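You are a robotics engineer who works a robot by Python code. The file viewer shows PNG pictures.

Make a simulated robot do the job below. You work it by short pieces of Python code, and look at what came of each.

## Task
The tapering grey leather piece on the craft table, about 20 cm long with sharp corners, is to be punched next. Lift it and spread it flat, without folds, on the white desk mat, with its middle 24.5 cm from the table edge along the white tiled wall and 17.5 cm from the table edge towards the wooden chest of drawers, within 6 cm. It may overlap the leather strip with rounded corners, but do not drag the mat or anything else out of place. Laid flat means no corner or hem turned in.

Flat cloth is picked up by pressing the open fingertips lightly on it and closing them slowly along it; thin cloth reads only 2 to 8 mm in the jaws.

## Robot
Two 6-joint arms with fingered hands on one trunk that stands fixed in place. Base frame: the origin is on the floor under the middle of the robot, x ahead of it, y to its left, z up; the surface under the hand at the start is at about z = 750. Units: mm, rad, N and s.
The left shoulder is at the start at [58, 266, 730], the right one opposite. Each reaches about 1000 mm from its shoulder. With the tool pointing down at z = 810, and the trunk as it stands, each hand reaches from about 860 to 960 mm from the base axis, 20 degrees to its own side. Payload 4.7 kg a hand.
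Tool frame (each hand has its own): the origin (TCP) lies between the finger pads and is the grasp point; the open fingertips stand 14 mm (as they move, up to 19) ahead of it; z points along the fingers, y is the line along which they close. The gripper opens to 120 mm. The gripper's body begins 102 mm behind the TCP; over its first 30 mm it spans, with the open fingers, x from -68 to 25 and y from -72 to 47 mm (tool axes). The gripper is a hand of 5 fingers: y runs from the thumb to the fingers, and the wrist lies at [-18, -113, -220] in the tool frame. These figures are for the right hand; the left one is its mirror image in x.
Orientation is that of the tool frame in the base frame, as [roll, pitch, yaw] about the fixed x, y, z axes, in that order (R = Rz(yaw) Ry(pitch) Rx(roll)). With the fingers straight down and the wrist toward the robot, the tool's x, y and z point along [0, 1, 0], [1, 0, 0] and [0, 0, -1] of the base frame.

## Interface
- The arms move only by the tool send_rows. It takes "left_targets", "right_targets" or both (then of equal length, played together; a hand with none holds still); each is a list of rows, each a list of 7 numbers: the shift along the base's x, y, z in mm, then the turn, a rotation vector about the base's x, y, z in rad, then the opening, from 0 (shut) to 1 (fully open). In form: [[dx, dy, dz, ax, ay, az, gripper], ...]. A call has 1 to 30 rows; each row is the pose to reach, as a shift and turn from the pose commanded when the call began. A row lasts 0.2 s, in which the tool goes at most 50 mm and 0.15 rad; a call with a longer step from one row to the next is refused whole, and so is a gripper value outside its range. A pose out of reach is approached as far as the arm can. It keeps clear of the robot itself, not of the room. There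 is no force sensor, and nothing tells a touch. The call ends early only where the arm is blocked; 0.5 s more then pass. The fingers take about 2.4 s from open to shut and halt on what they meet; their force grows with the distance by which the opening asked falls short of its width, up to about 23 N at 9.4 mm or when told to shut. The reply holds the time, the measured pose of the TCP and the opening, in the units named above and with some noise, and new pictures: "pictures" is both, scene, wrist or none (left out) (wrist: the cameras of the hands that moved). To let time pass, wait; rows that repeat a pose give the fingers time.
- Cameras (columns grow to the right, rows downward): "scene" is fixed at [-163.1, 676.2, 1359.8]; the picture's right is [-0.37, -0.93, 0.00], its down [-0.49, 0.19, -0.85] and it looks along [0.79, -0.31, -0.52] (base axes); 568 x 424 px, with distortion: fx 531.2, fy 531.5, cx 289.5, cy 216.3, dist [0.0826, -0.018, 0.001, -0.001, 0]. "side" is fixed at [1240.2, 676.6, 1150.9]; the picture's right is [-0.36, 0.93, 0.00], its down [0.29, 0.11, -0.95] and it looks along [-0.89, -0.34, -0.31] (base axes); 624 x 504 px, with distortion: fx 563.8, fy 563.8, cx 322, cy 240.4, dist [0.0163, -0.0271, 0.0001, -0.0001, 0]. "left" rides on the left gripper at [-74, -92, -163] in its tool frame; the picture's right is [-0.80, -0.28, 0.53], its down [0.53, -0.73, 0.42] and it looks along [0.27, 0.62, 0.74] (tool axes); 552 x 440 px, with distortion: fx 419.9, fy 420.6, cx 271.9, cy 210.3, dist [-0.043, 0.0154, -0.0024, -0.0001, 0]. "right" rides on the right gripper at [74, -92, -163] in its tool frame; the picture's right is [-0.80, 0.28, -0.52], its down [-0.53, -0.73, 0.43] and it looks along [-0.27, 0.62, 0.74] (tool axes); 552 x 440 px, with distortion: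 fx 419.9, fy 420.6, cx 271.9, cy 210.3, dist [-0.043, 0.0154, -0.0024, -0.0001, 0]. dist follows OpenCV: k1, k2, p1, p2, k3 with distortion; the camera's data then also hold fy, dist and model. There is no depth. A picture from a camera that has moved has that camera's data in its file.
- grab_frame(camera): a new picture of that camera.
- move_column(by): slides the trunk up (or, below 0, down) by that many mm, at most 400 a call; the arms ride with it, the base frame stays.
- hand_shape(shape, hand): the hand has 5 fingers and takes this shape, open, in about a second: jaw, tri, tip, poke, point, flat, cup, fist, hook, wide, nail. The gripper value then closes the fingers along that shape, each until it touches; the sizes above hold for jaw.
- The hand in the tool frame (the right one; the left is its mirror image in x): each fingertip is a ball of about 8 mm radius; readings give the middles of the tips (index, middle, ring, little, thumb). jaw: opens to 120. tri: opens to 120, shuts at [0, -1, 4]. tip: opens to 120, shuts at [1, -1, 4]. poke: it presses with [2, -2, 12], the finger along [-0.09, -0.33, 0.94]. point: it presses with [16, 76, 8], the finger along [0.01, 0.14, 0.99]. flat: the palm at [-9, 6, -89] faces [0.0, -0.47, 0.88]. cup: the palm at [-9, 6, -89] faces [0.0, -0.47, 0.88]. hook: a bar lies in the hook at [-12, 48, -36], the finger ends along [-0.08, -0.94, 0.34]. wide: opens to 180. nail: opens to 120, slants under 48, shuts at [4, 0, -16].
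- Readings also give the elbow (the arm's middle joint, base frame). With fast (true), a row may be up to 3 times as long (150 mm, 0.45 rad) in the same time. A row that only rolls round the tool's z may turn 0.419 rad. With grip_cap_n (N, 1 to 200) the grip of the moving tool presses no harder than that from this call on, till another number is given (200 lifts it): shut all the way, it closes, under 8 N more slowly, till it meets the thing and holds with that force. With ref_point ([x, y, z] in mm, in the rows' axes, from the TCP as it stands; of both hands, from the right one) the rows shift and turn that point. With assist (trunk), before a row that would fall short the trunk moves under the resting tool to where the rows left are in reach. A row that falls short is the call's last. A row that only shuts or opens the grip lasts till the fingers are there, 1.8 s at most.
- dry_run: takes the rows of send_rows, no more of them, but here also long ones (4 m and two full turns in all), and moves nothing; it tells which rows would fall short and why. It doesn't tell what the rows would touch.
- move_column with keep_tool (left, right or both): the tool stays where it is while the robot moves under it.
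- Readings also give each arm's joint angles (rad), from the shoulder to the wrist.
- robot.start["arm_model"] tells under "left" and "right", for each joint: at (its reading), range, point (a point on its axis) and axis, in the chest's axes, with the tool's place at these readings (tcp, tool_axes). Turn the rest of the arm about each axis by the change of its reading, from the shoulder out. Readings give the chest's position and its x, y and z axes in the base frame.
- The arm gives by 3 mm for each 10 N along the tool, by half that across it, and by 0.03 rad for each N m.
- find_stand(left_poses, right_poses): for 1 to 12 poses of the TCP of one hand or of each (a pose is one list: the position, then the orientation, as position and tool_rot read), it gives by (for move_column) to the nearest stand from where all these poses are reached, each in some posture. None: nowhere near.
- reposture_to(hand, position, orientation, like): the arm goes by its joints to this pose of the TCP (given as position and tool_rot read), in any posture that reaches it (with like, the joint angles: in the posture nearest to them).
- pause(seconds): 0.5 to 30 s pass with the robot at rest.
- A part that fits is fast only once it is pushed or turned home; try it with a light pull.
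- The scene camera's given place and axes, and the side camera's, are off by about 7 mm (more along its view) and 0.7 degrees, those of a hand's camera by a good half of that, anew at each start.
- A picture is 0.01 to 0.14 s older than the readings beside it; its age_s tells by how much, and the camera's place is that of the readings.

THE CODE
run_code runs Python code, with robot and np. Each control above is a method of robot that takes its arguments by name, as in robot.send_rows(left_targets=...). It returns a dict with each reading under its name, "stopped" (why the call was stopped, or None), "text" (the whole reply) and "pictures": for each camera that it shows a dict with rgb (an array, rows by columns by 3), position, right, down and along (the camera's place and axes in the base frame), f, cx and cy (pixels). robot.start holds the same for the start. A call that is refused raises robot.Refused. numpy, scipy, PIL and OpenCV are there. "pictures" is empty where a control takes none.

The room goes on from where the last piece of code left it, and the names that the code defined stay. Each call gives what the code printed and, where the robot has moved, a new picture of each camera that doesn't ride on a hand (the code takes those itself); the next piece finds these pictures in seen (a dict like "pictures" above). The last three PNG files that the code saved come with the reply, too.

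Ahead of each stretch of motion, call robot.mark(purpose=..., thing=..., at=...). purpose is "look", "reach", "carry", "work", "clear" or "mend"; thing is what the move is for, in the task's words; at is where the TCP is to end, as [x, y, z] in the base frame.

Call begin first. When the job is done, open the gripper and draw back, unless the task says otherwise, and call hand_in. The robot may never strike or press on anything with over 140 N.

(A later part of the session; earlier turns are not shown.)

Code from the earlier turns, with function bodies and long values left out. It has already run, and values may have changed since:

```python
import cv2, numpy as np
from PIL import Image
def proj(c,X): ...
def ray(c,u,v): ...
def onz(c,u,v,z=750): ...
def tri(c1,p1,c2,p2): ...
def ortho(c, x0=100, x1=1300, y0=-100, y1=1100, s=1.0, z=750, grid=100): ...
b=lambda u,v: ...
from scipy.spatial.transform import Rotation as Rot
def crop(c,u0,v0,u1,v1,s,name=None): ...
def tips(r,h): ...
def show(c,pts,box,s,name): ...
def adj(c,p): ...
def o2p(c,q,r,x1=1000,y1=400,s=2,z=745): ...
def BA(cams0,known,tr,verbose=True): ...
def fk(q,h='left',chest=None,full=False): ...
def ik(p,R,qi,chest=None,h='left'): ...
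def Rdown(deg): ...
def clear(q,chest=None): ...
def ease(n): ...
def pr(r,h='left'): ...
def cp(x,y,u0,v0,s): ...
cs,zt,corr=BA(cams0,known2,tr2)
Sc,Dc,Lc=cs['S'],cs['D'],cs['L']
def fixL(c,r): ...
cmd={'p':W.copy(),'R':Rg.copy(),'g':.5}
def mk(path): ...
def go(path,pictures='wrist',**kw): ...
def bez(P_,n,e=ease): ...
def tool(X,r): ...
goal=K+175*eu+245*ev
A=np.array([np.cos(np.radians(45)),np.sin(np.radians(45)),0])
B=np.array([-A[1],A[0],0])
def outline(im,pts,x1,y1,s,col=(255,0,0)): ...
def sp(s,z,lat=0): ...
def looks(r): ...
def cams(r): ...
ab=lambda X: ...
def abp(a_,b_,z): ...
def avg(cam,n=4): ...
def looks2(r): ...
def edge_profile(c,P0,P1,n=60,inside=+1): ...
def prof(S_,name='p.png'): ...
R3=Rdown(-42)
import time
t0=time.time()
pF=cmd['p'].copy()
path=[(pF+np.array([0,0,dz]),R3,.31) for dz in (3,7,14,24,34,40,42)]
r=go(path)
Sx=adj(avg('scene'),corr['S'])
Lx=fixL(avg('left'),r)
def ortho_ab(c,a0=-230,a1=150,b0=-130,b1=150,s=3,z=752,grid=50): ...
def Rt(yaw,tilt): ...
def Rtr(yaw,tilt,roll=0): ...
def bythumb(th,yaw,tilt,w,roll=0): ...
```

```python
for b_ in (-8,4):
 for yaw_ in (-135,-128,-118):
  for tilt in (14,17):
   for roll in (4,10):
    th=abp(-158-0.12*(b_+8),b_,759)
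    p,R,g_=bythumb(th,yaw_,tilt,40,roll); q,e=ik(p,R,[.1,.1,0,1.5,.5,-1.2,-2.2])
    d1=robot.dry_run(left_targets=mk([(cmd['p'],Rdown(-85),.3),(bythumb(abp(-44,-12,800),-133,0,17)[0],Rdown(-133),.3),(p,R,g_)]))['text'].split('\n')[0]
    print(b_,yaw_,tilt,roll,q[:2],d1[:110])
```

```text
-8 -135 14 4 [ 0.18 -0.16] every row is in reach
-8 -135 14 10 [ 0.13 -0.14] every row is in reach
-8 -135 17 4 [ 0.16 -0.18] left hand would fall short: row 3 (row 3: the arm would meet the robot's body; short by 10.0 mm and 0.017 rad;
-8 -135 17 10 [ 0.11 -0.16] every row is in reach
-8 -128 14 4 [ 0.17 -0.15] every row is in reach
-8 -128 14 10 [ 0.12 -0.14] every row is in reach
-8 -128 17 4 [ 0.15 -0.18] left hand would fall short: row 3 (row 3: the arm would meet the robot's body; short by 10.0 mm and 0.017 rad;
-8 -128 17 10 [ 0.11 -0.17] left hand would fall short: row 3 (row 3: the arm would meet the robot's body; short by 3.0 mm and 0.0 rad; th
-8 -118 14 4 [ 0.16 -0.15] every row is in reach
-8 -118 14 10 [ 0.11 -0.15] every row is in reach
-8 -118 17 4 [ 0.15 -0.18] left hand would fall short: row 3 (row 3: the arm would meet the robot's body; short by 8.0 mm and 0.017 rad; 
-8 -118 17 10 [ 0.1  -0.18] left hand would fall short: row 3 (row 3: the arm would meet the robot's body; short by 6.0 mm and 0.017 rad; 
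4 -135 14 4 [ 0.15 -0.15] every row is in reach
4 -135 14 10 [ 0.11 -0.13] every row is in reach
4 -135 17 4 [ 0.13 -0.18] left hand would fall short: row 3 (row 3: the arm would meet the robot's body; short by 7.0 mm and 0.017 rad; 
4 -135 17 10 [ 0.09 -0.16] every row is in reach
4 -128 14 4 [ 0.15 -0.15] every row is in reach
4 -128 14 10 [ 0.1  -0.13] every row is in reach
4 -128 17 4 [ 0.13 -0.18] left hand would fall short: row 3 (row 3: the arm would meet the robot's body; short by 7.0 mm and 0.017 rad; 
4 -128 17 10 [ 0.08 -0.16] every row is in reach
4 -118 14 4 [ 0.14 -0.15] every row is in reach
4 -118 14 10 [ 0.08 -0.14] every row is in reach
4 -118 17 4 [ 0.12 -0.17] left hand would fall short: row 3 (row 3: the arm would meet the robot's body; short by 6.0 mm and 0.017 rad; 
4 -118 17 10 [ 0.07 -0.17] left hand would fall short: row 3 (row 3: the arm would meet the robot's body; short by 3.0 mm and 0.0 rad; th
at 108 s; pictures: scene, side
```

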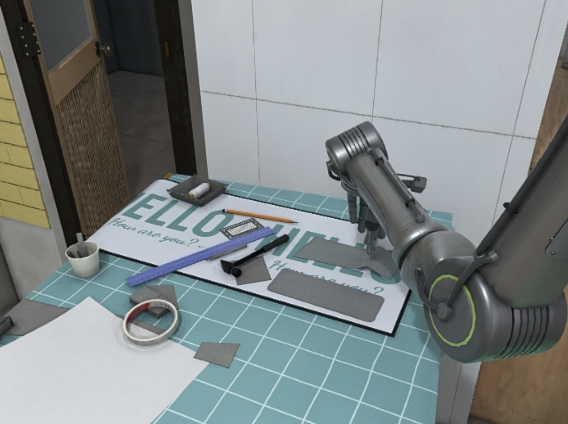

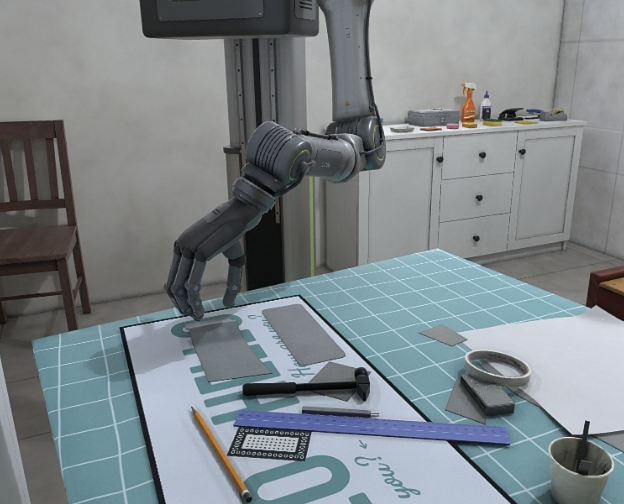

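```python
def trap(n,k=3):
    v=np.minimum(np.minimum(np.arange(1,n+1),np.arange(n,0,-1)),k).astype(float); return np.cumsum(v)/v.sum()
pH,RH,gH=bythumb(abp(-41,-12,785),-133,0,17,3)
p_=cmd['p'].copy(); n=14; fs=trap(n)
path=[(p_+(pH-p_)*np.array([f,f,f**3]),Rtr(-42-91*f,0,3*f),float(max(gH,1-(1-gH)*(i+1)/12))) for i,f in enumerate(fs)]
dr=robot.dry_run(left_targets=mk(path))['text']; print(dr)
if dr.startswith('every row'):
    robot.mark(purpose='mend',thing='tapering grey leather piece (slide its creased end over the table edge)',at=[float(v) for v in bythumb(abp(-157,-8,759),-131,5,17,3)[0]])
    r=robot.hand_shape(shape='tri',hand='left'); pr(r)
    r=go(path); print(r['left_joint angles'],[ab(t) for t in tips(r,'left')]); looks(r)
```

```text
every row is in reach
left fingertips at the last pose, as now bent (base frame): [[534.0, 208.0, 783.0], [549.0, 195.0, 785.0], [562.0, 181.0, 790.0], [573.0, 168.0, 805.0], [577.0, 244.0, 785.0]]
108.6 None [569.1, 234.0, 805.6] [-3.139, 0.003, 0.836] 117.8 
 tips [[-10.1, 66.1, 4.2], [10.6, 68.2, 5.4], [29.9, -7.9, -60.7], [44.2, -10.3, -66.5], [-0.7, -69.0, 3.5]] 
 q [0.147, 0.166, 0.0, 1.634, 0.578, -1.267, -0.702] chest [5.9, 2.2, 1405.4]
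t 112.1 stop None cmd [557.58 221.69 788.99] err [ 1.22  1.11 -0.49] rot err [-0.19  0.67 -1.54] w 19.2 
   tips [[-9.9, 16.3, 4.2], [9.9, 16.7, 4.3], [29.5, -8.7, -65.1], [43.2, -10.7, -73.5], [-0.2, -16.5, 2.9]]
[0.497, 0.162, 0.0, 1.068, 0.726, -1.909, -2.189] [array([-73.96,  -3.38, 783.8 ]), array([-73.7 , -23.16, 784.73]), array([-47.74, -38.27, 855.04]), array([-45.29, -51.44, 864.14]), array([-40.86, -11.9 , 785.58])]
at 112 s; pictures: scene, side, l.png, s.png, c.png
```

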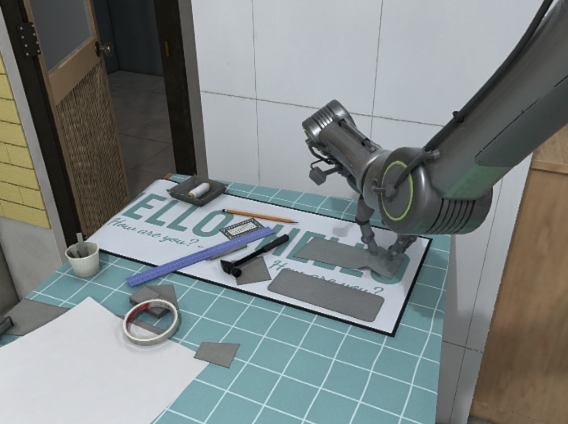

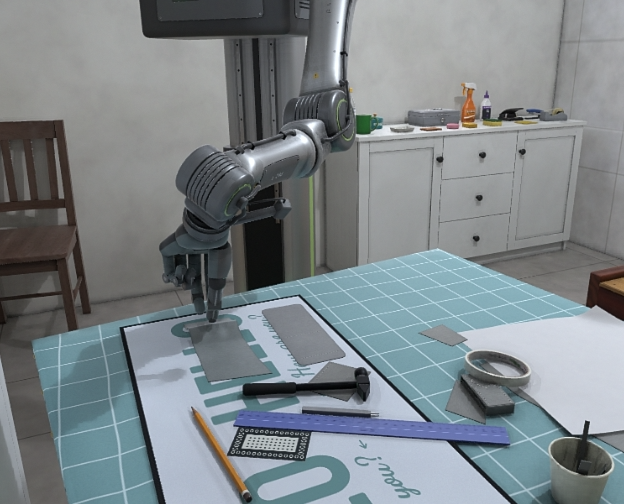

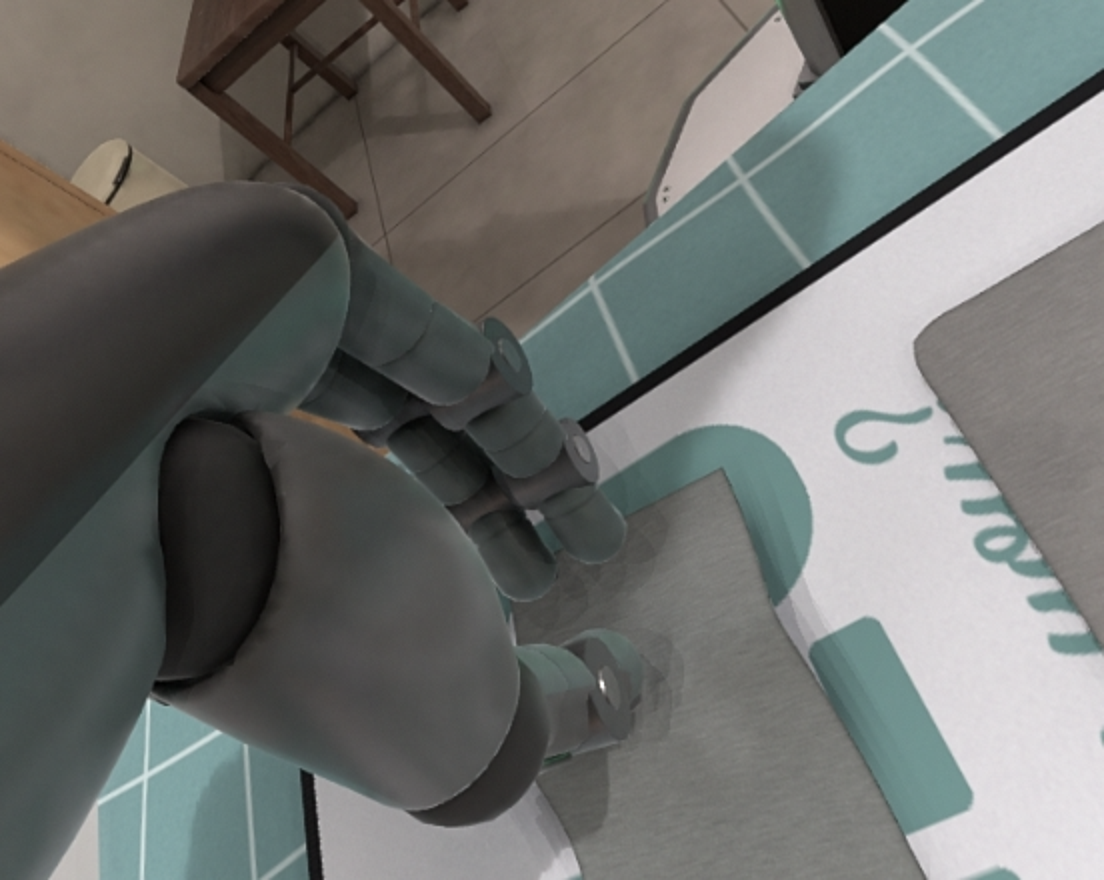

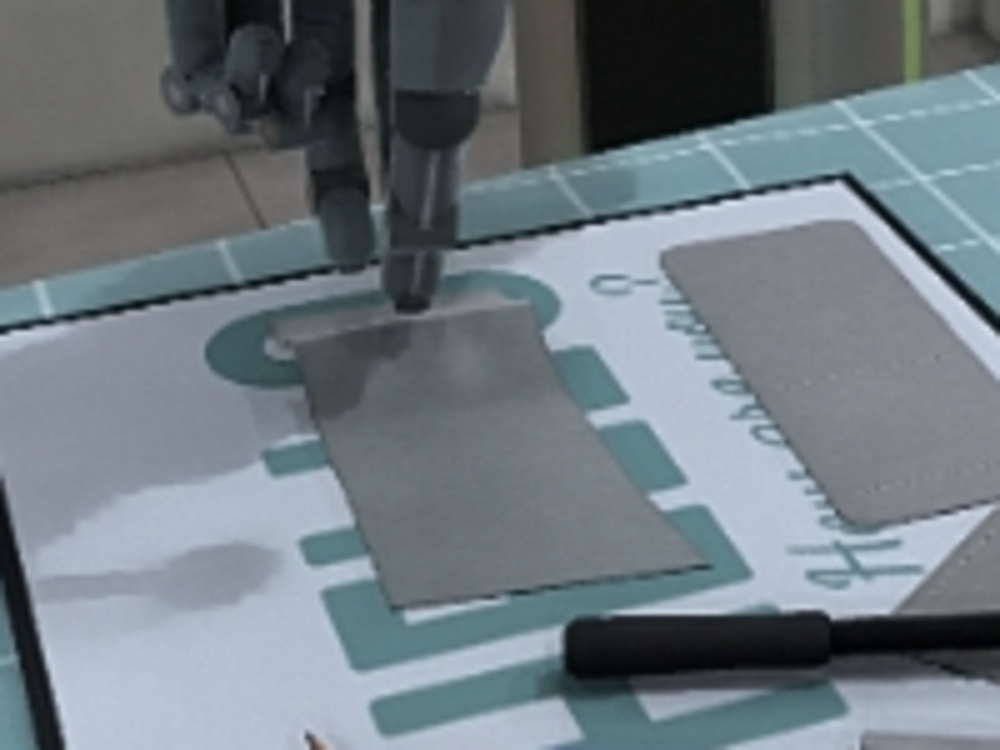

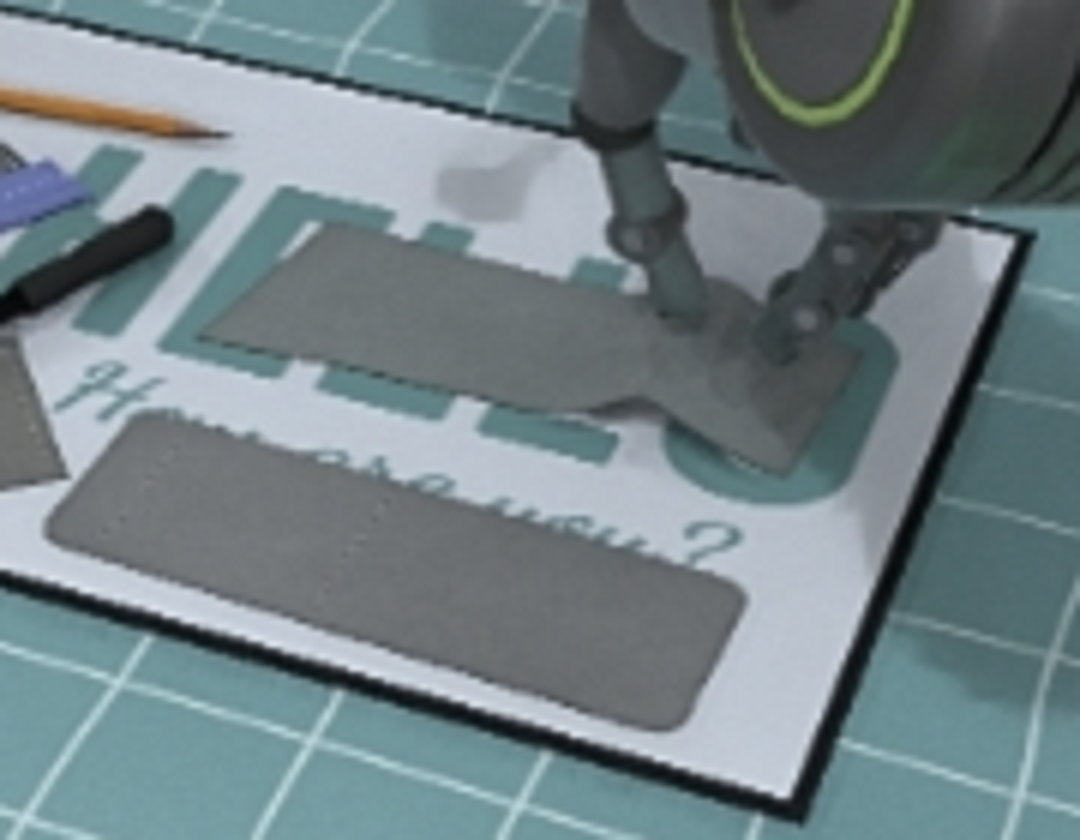

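```python
def bt(a_,b_,z,yaw,tilt,w,roll):
    R=Rtr(yaw,tilt,roll); return (abp(a_,b_,z)-R@np.array([0,-(w/2+8),3.]),R,w/120)
path=[bt(a_,-12,z,-133,t_,17,2) for a_,z,t_ in [(-39.5,781,-.5),(-38.5,774,-1.5),(-39,767,-2),(-40,762.5,-2),(-40.5,760.5,-2)]]
path+=[bt(a_,-12+0.04*(-41-a_),760.5,-133,-2,17,2) for a_ in (-44,-52,-62,-72,-82,-90,-94)]
dr=robot.dry_run(left_targets=mk(path))['text']; print(dr)
def looks3(r):
    crop(avg('scene',2),285,205,485,345,6,'c.png'); crop(avg('side',2),130,250,300,395,6,'s.png'); crop(r['pictures']['left'],0,0,552,440,2,'l.png')
if dr.startswith('every row'):
    r=go(path); print([ab(t) for t in tips(r,'left')[[0,1,4]]]); looks3(r)
```

```text
every row is in reach
left fingertips at the last pose, as now bent (base frame): [[501.0, 183.0, 760.0], [516.0, 169.0, 761.0], [547.0, 179.0, 830.0], [558.0, 170.0, 838.0], [532.0, 201.0, 760.0]]
t 115.2 stop None cmd [519.78 186.82 764.07] err [-0.38  2.88  1.73] rot err [ 0.95 -2.41 -1.64] w 15.8 
   tips [[-11.3, 15.6, 4.1], [11.1, 17.0, 4.4], [29.5, -8.7, -65.1], [43.2, -10.7, -73.5], [0.5, -15.0, 3.3]]
[array([-124.71,    2.57,  761.81]), array([-125.35,  -19.86,  762.36]), array([-93.71,  -8.17, 762.03])]
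at 115 s; pictures: scene, side, c.png, s.png, l.png
```

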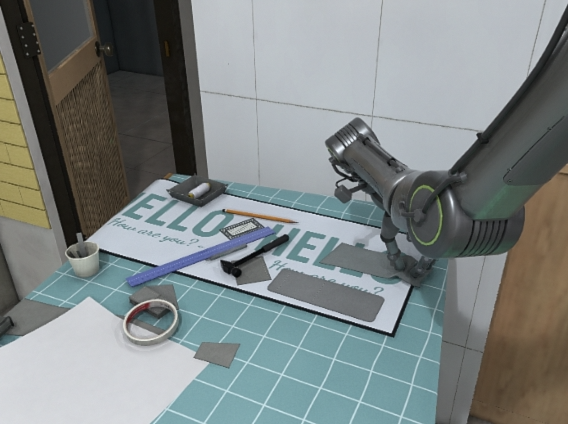

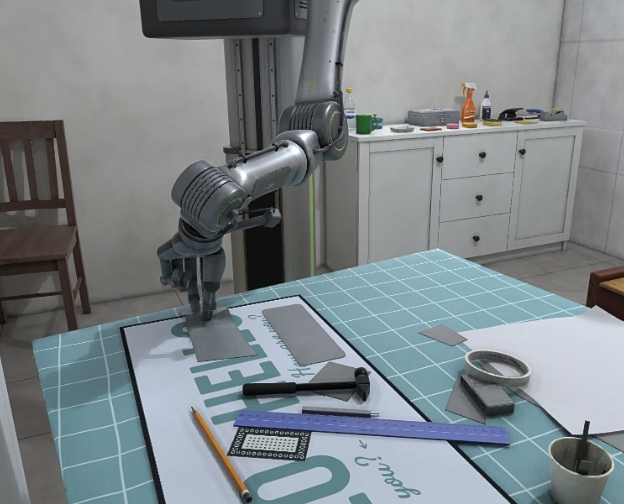

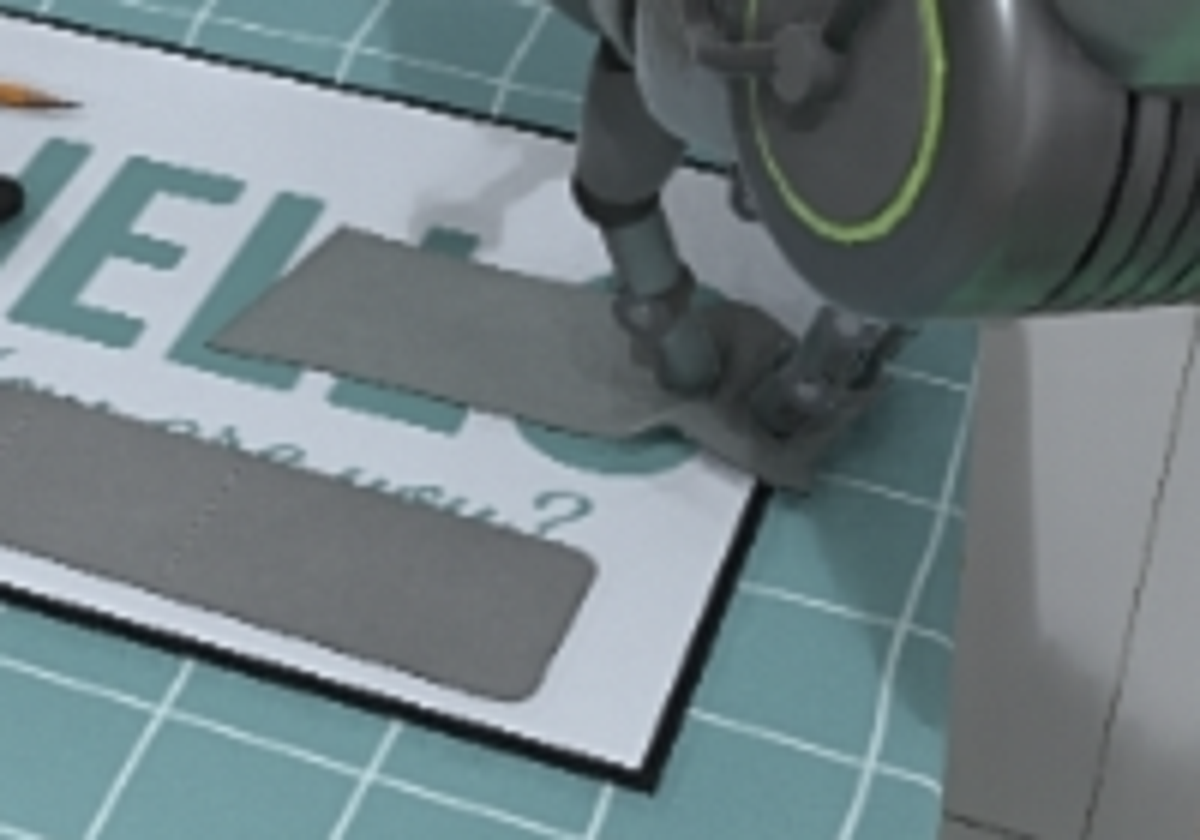

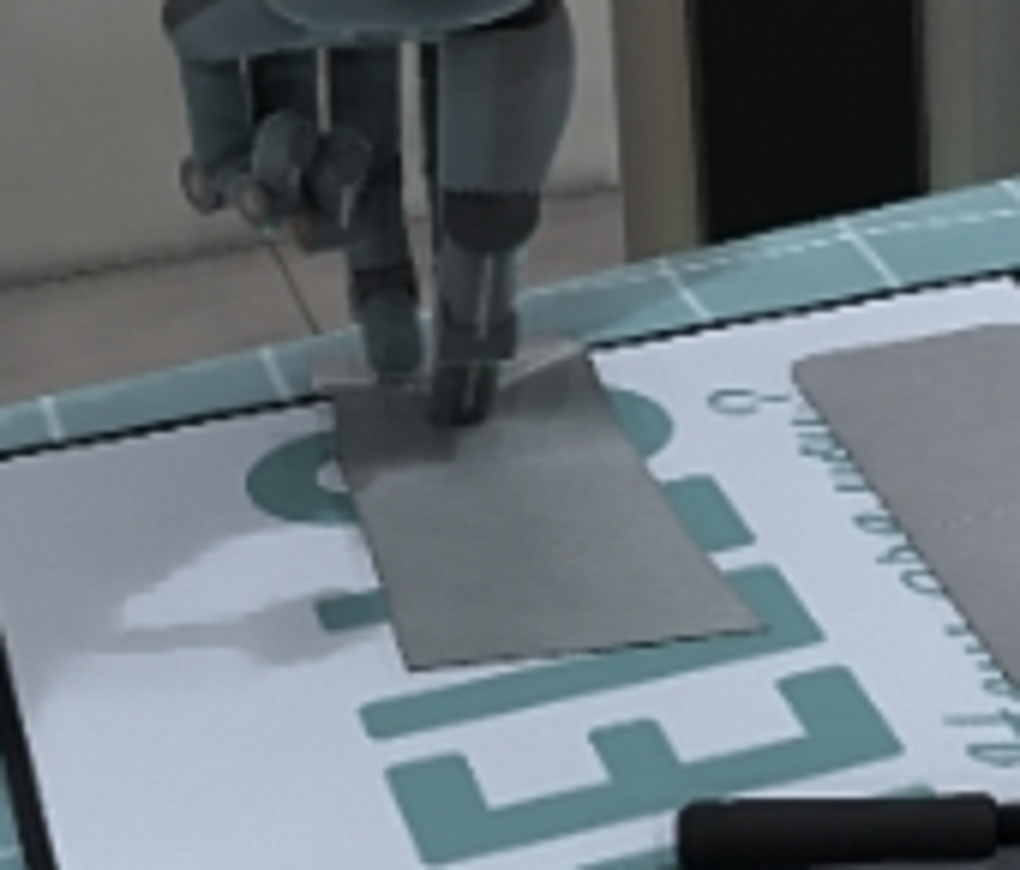

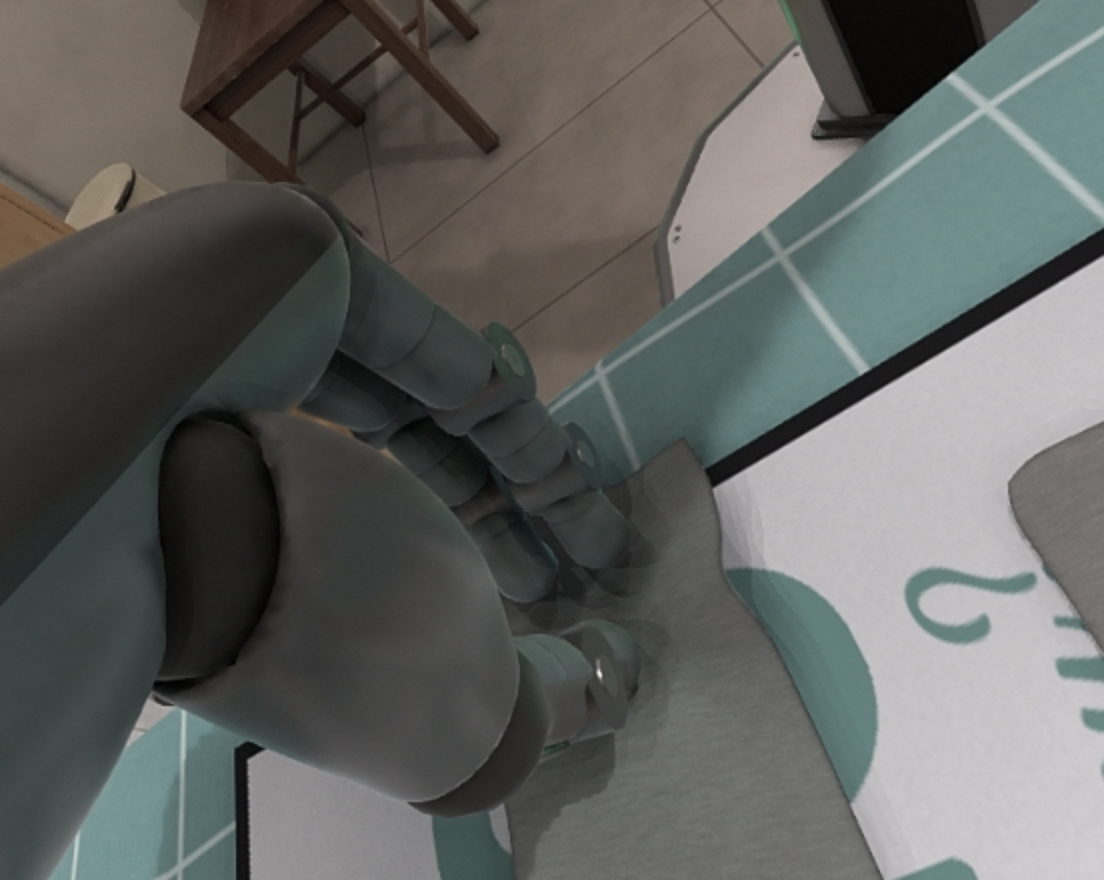

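```python
path=[bt(a_,-12+0.04*(-41-a_),z,-133+(-94-a_)/58*2,t_,17,2) for a_,z,t_ in [(-98,760.5,-1),(-106,760.5,1),(-115,760.5,2),(-124,760.3,2),(-133,759.3,0.5),(-141,758,-1),(-148,757.6,-1.5),(-152,757.6,-1.5)]]
dr=robot.dry_run(left_targets=mk(path))['text']; print(dr)
if dr.startswith('every row'):
    r=go(path); print([ab(t) for t in tips(r,'left')[[0,1,4]]]); looks3(r)
```

```text
every row is in reach
left fingertips at the last pose, as now bent (base frame): [[460.0, 144.0, 757.0], [475.0, 128.0, 757.0], [505.0, 139.0, 828.0], [516.0, 131.0, 835.0], [487.0, 160.0, 757.0]]
t 117.5 stop None cmd [477.53 147.04 761.03] err [5.17 4.36 5.07] rot err [ 15.98 -20.63   0.63] w 17.0 
   tips [[-10.6, 17.2, 4.9], [11.1, 17.0, 4.4], [29.5, -8.7, -65.1], [43.2, -10.7, -73.5], [2.2, -26.3, 5.3]]
[array([-179.53,   -0.02,  760.79]), array([-177.81,  -21.61,  762.16]), array([-135.24,   -9.73,  760.88])]
at 118 s; pictures: scene, side, c.png, s.png, l.png
```

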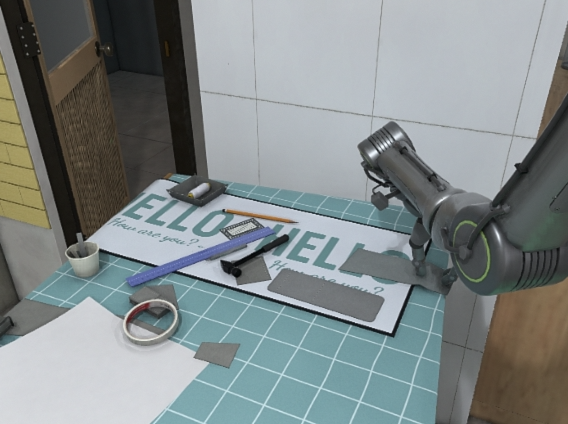

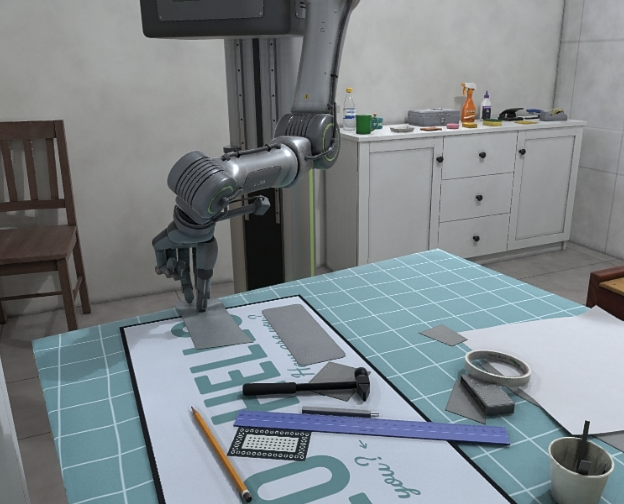

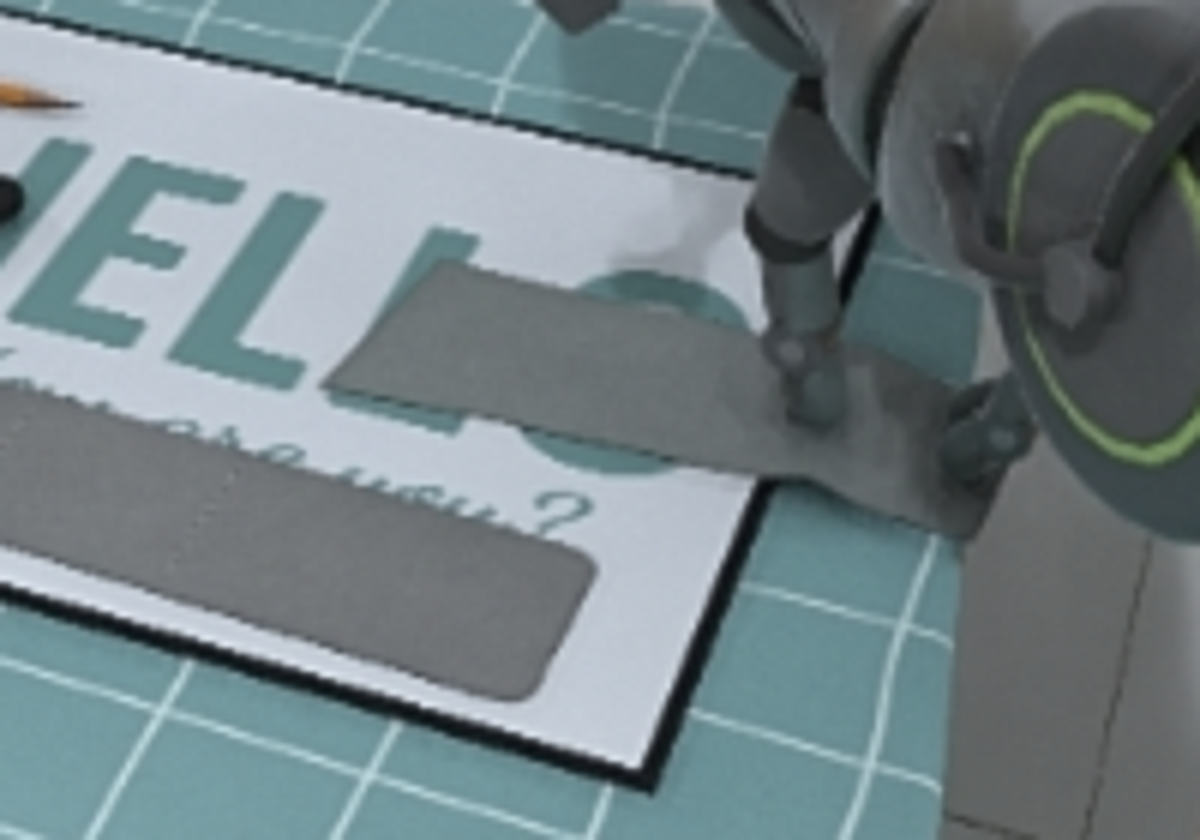

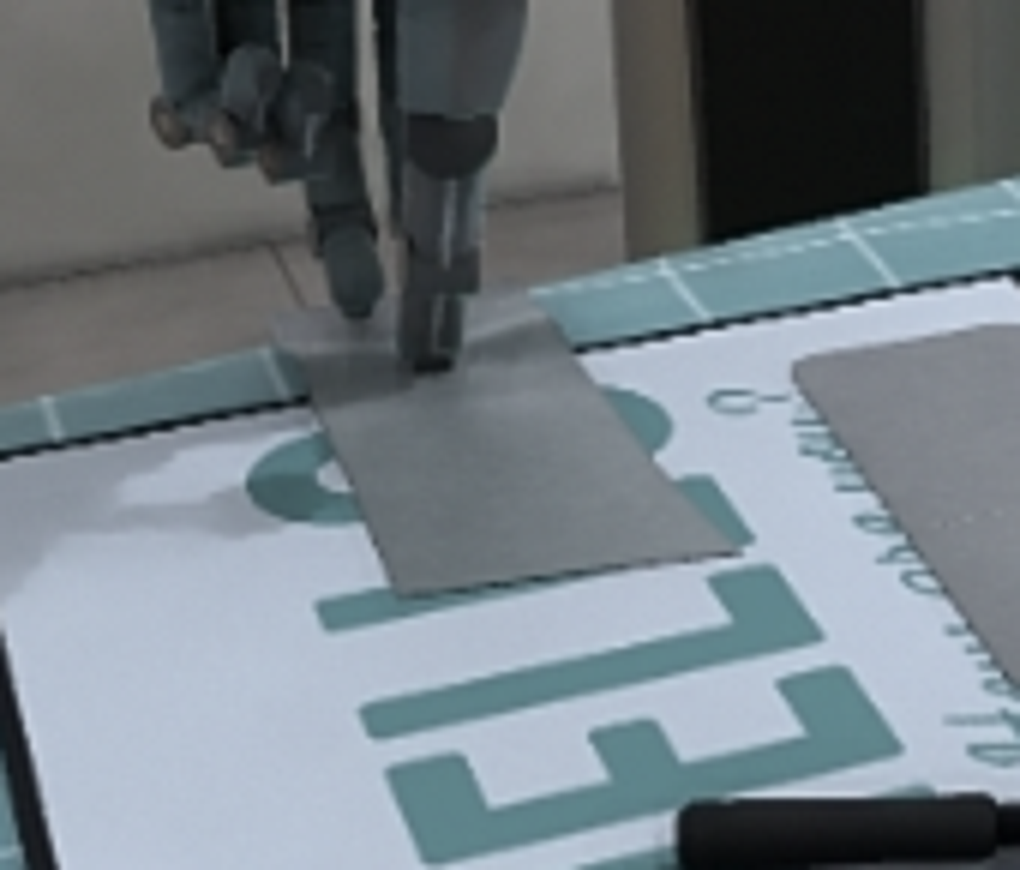

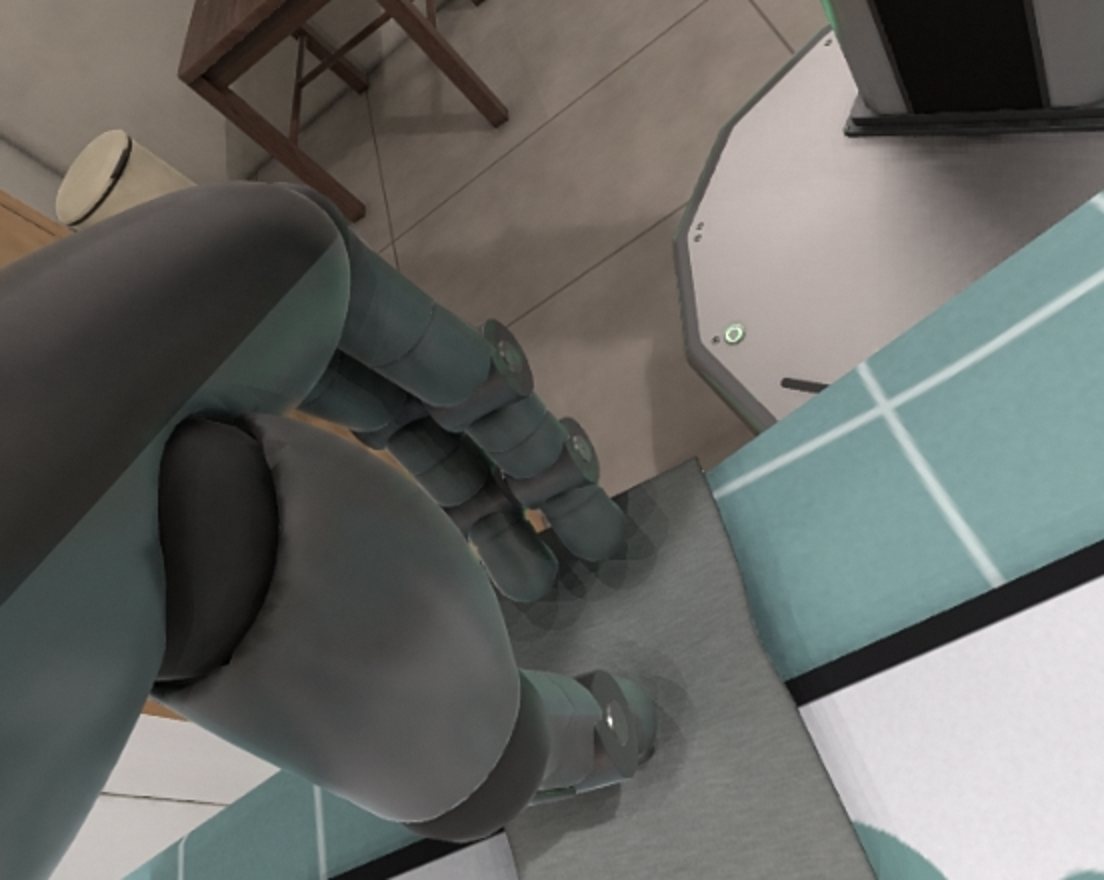

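```python
Lx=fixL(r['pictures']['left'],r); print('nearB',ab(onz(Lx,*cp(698,458,0,0,2),751.5)),'table edge',[ab(onz(Lx,*cp(*p,0,0,2),750)) for p in ((712,470),(862,362),(1100,195))])
path=[bt(-151,-7.6,z,-131,-1.5,17,2) for z in (758.8,760,760.3)]
r=go(path); print([ab(t) for t in tips(r,'left')[[0,1,4]]]); looks3(r)
```

```text
nearB [-192.15   25.84  751.5 ] table edge [array([-188.07,   27.56,  750.  ]), array([-193.75,   70.63,  750.  ]), array([-200.47,  130.59,  750.  ])]
t 118.8 stop None cmd [478.26 147.72 763.73] err [-1.76  1.58  0.87] rot err [-1.97  2.9  -3.45] w 14.4 
   tips [[-9.2, 16.0, 5.2], [11.1, 17.0, 4.4], [29.5, -8.7, -65.1], [43.2, -10.7, -73.5], [-0.3, -12.7, 3.1]]
[array([-184.23,    1.65,  759.57]), array([-183.84,  -18.63,  761.08]), array([-154.95,   -5.25,  761.12])]
at 119 s; pictures: scene, side, c.png, s.png, l.png
```

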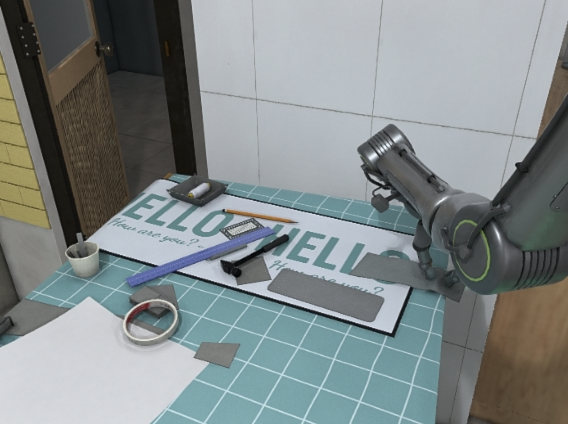

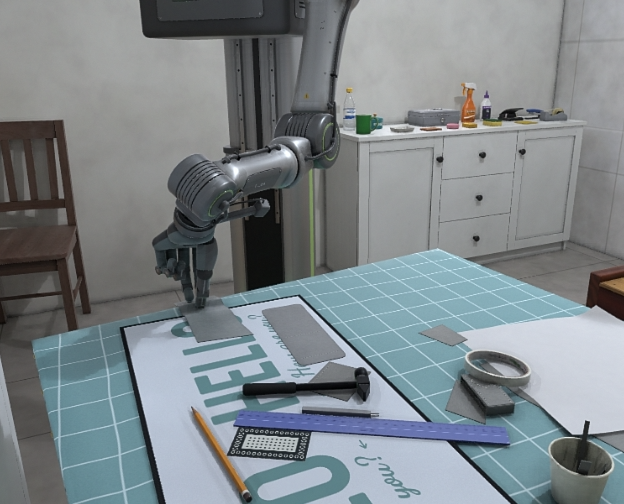

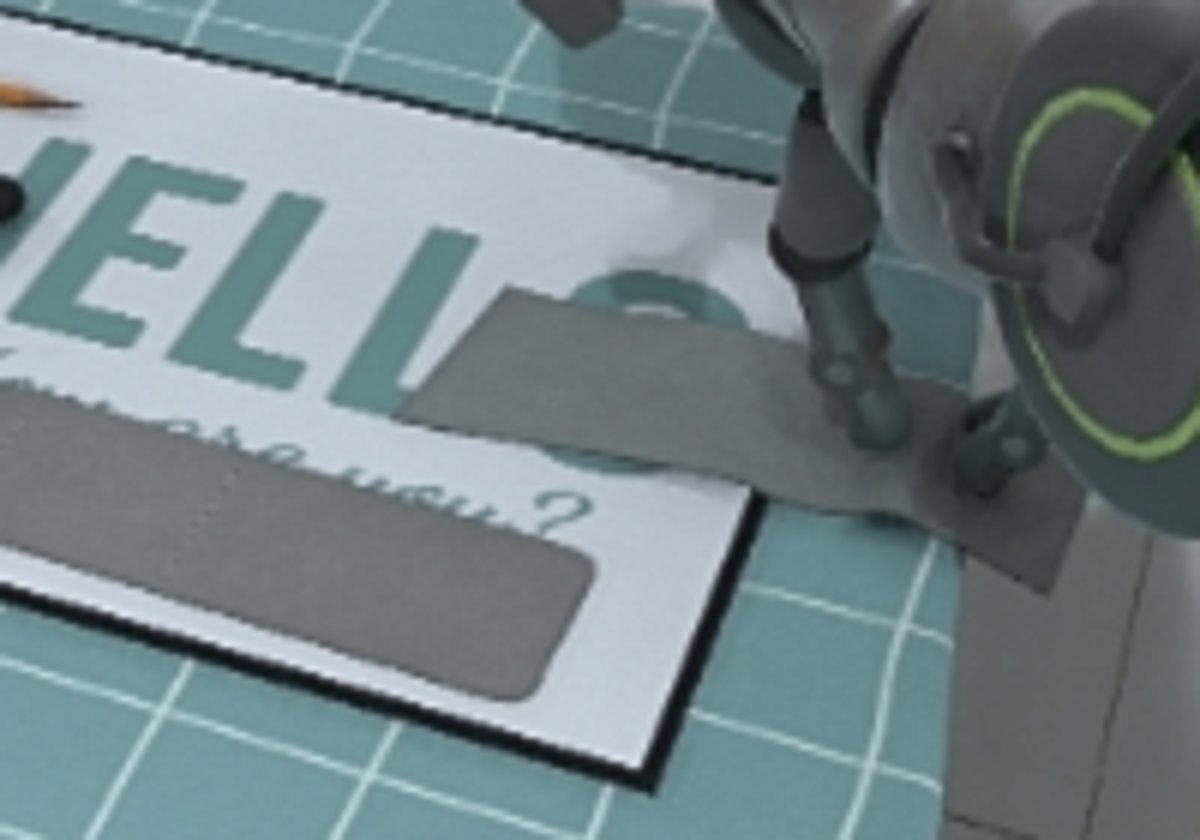

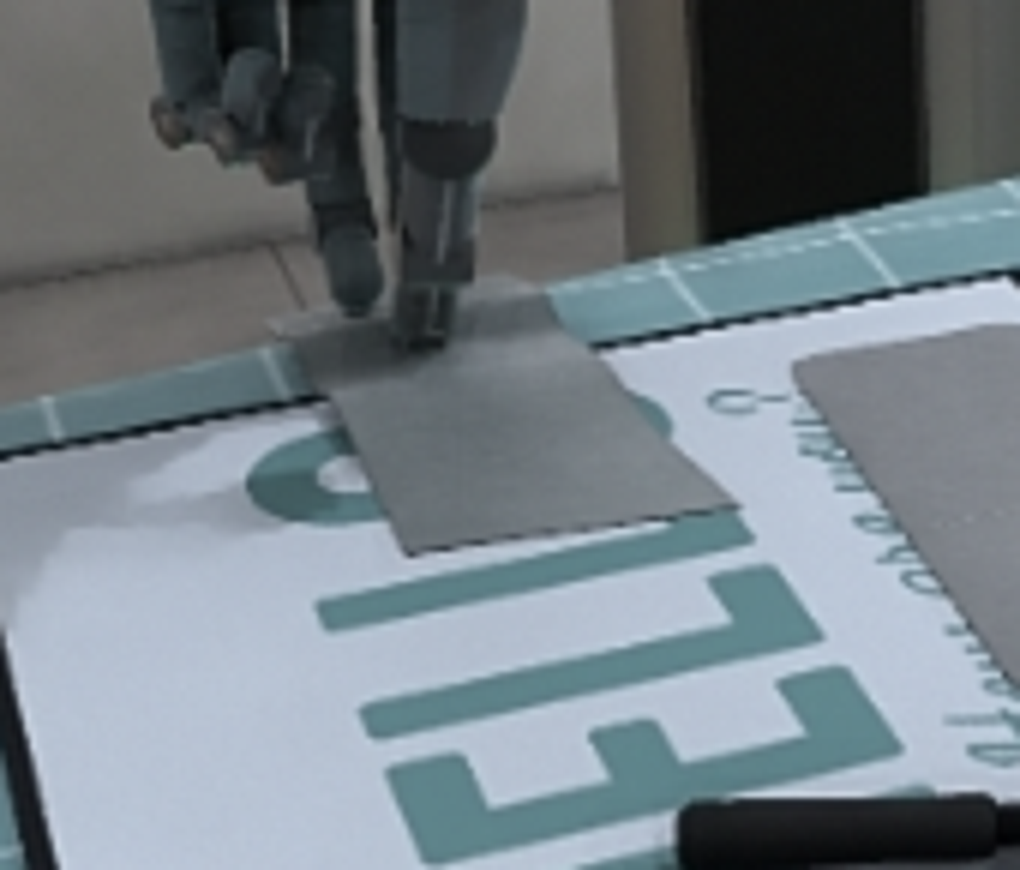

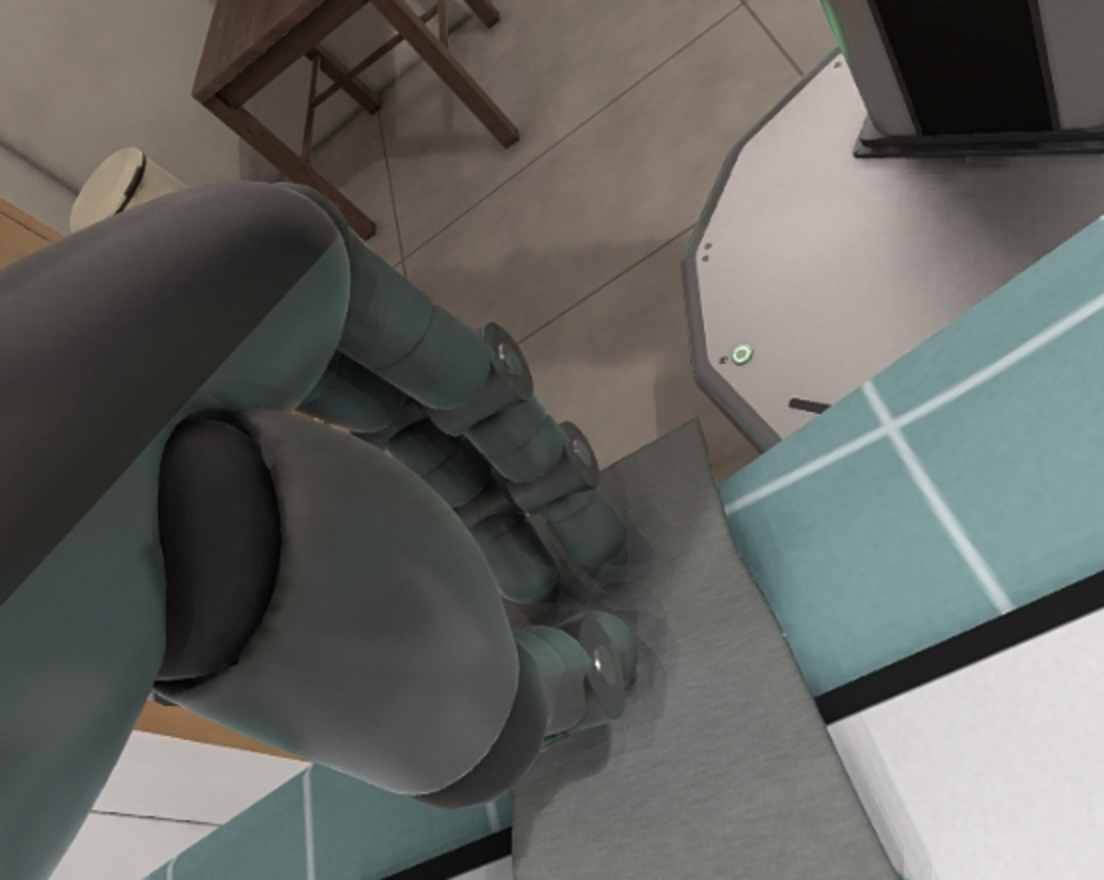

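```python
Sx,Dx,Lx=cams(r)
X,e=tri(Lx,cp(697,419,0,0,2),Sx,cp(1048,597,285,205,6)); print('nearB',ab(X),e)
X,e=tri(Lx,cp(785,636,0,0,2),Sx,cp(890,511,285,205,6)); print('crestB',ab(X),e)
for n,s in [('farB',(392,420)),('farA',(507,285))]: print(n,ab(onz(Sx,*cp(*s,285,205,6),752.5)))
d=ray(Dx,*cp(265,322,130,250,6))
for z in (750,747,744,741): print('nearA if z',z,ab(onz(Dx,*cp(265,322,130,250,6),z)))
def tool_path(spec,a_=-152,b_=-7.6,z=760.0):
    return [bt(a_,b_,z,-131,t_,w,ro) for t_,w,ro in spec]
spec=[(-3,24,2),(-3.5,34,2),(-3.5,44,2.5),(-3,52,3),(-1,56,4),(3,56,5.5),(7,56,7),(11,56,8.5),(14,56,9.5),(15.5,56,10)]
print(robot.dry_run(left_targets=mk(tool_path(spec)))['text'])
```

```text
nearB [-211.37   30.46  740.4 ] [np.float64(2.0795076176531677), np.float64(2.079507617653304)]
crestB [-155.81   25.79  745.59] [np.float64(7.658582576168172), np.float64(7.658582576168196)]
farB [-14.56  45.2  752.5 ]
farA [-25.76 -39.37 752.5 ]
nearA if z 750 [-189.74  -44.35  750.  ]
nearA if z 747 [-196.69  -43.38  747.  ]
nearA if z 744 [-203.65  -42.41  744.  ]
nearA if z 741 [-210.6   -41.44  741.  ]
every row is in reach
left fingertips at the last pose, as now bent (base frame): [[448.0, 129.0, 742.0], [463.0, 115.0, 746.0], [471.0, 116.0, 823.0], [480.0, 106.0, 832.0], [476.0, 147.0, 755.0]]
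at 119 s; pictures: scene, side
```

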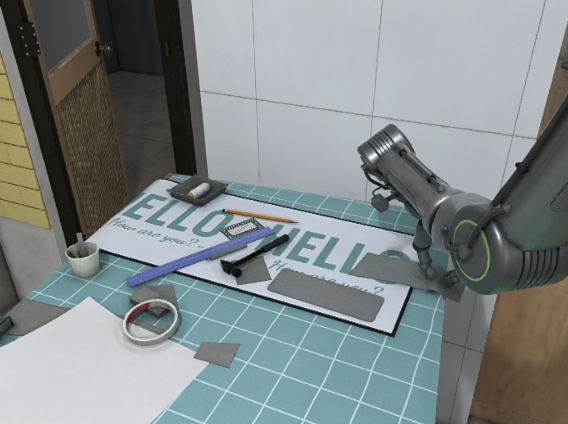

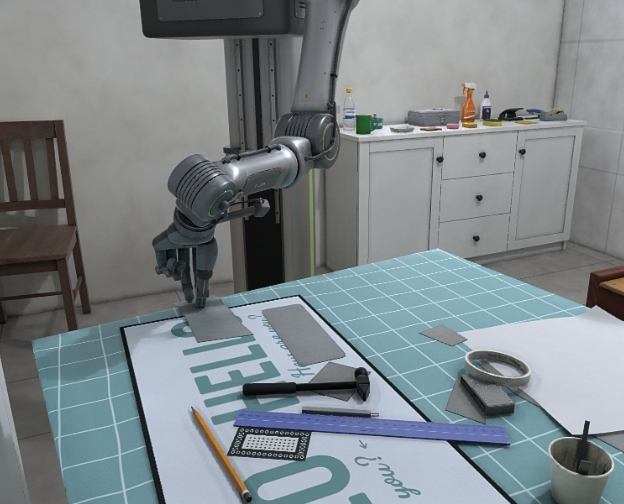

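```python
robot.mark(purpose='mend',thing='tapering grey leather piece (bend the crease back)',at=[float(v) for v in bt(-144,-7.6,760,-131,0,8,2)[0]])
path=[bt(a_,-7.6,760.0,-131,t_,w,ro) for a_,t_,w,ro in [(-150.5,-3,24,2),(-149,-3.5,32,2),(-147.5,-3.5,40,2),(-146,-3.5,48,2.5),(-145,-3,54,3),(-144,-2,58,3.5)]]
r=go(path); print([ab(t) for t in tips(r,'left')[[0,1,4]]]); looks3(r)
```

```text
t 121.1 stop None cmd [469.73 137.28 764.28] err [1.17 2.22 0.92] rot err [2.28 2.06 0.47] w 62.9 
   tips [[-9.6, 37.3, 4.7], [10.3, 36.7, 4.3], [29.5, -8.7, -65.1], [43.2, -10.7, -73.5], [0.2, -46.3, 2.7]]
[array([-216.42,   -2.59,  761.24]), array([-214.37,  -22.34,  762.77]), array([-132.31,   -6.35,  760.92])]
at 121 s; pictures: scene, side, c.png, s.png, l.png
```

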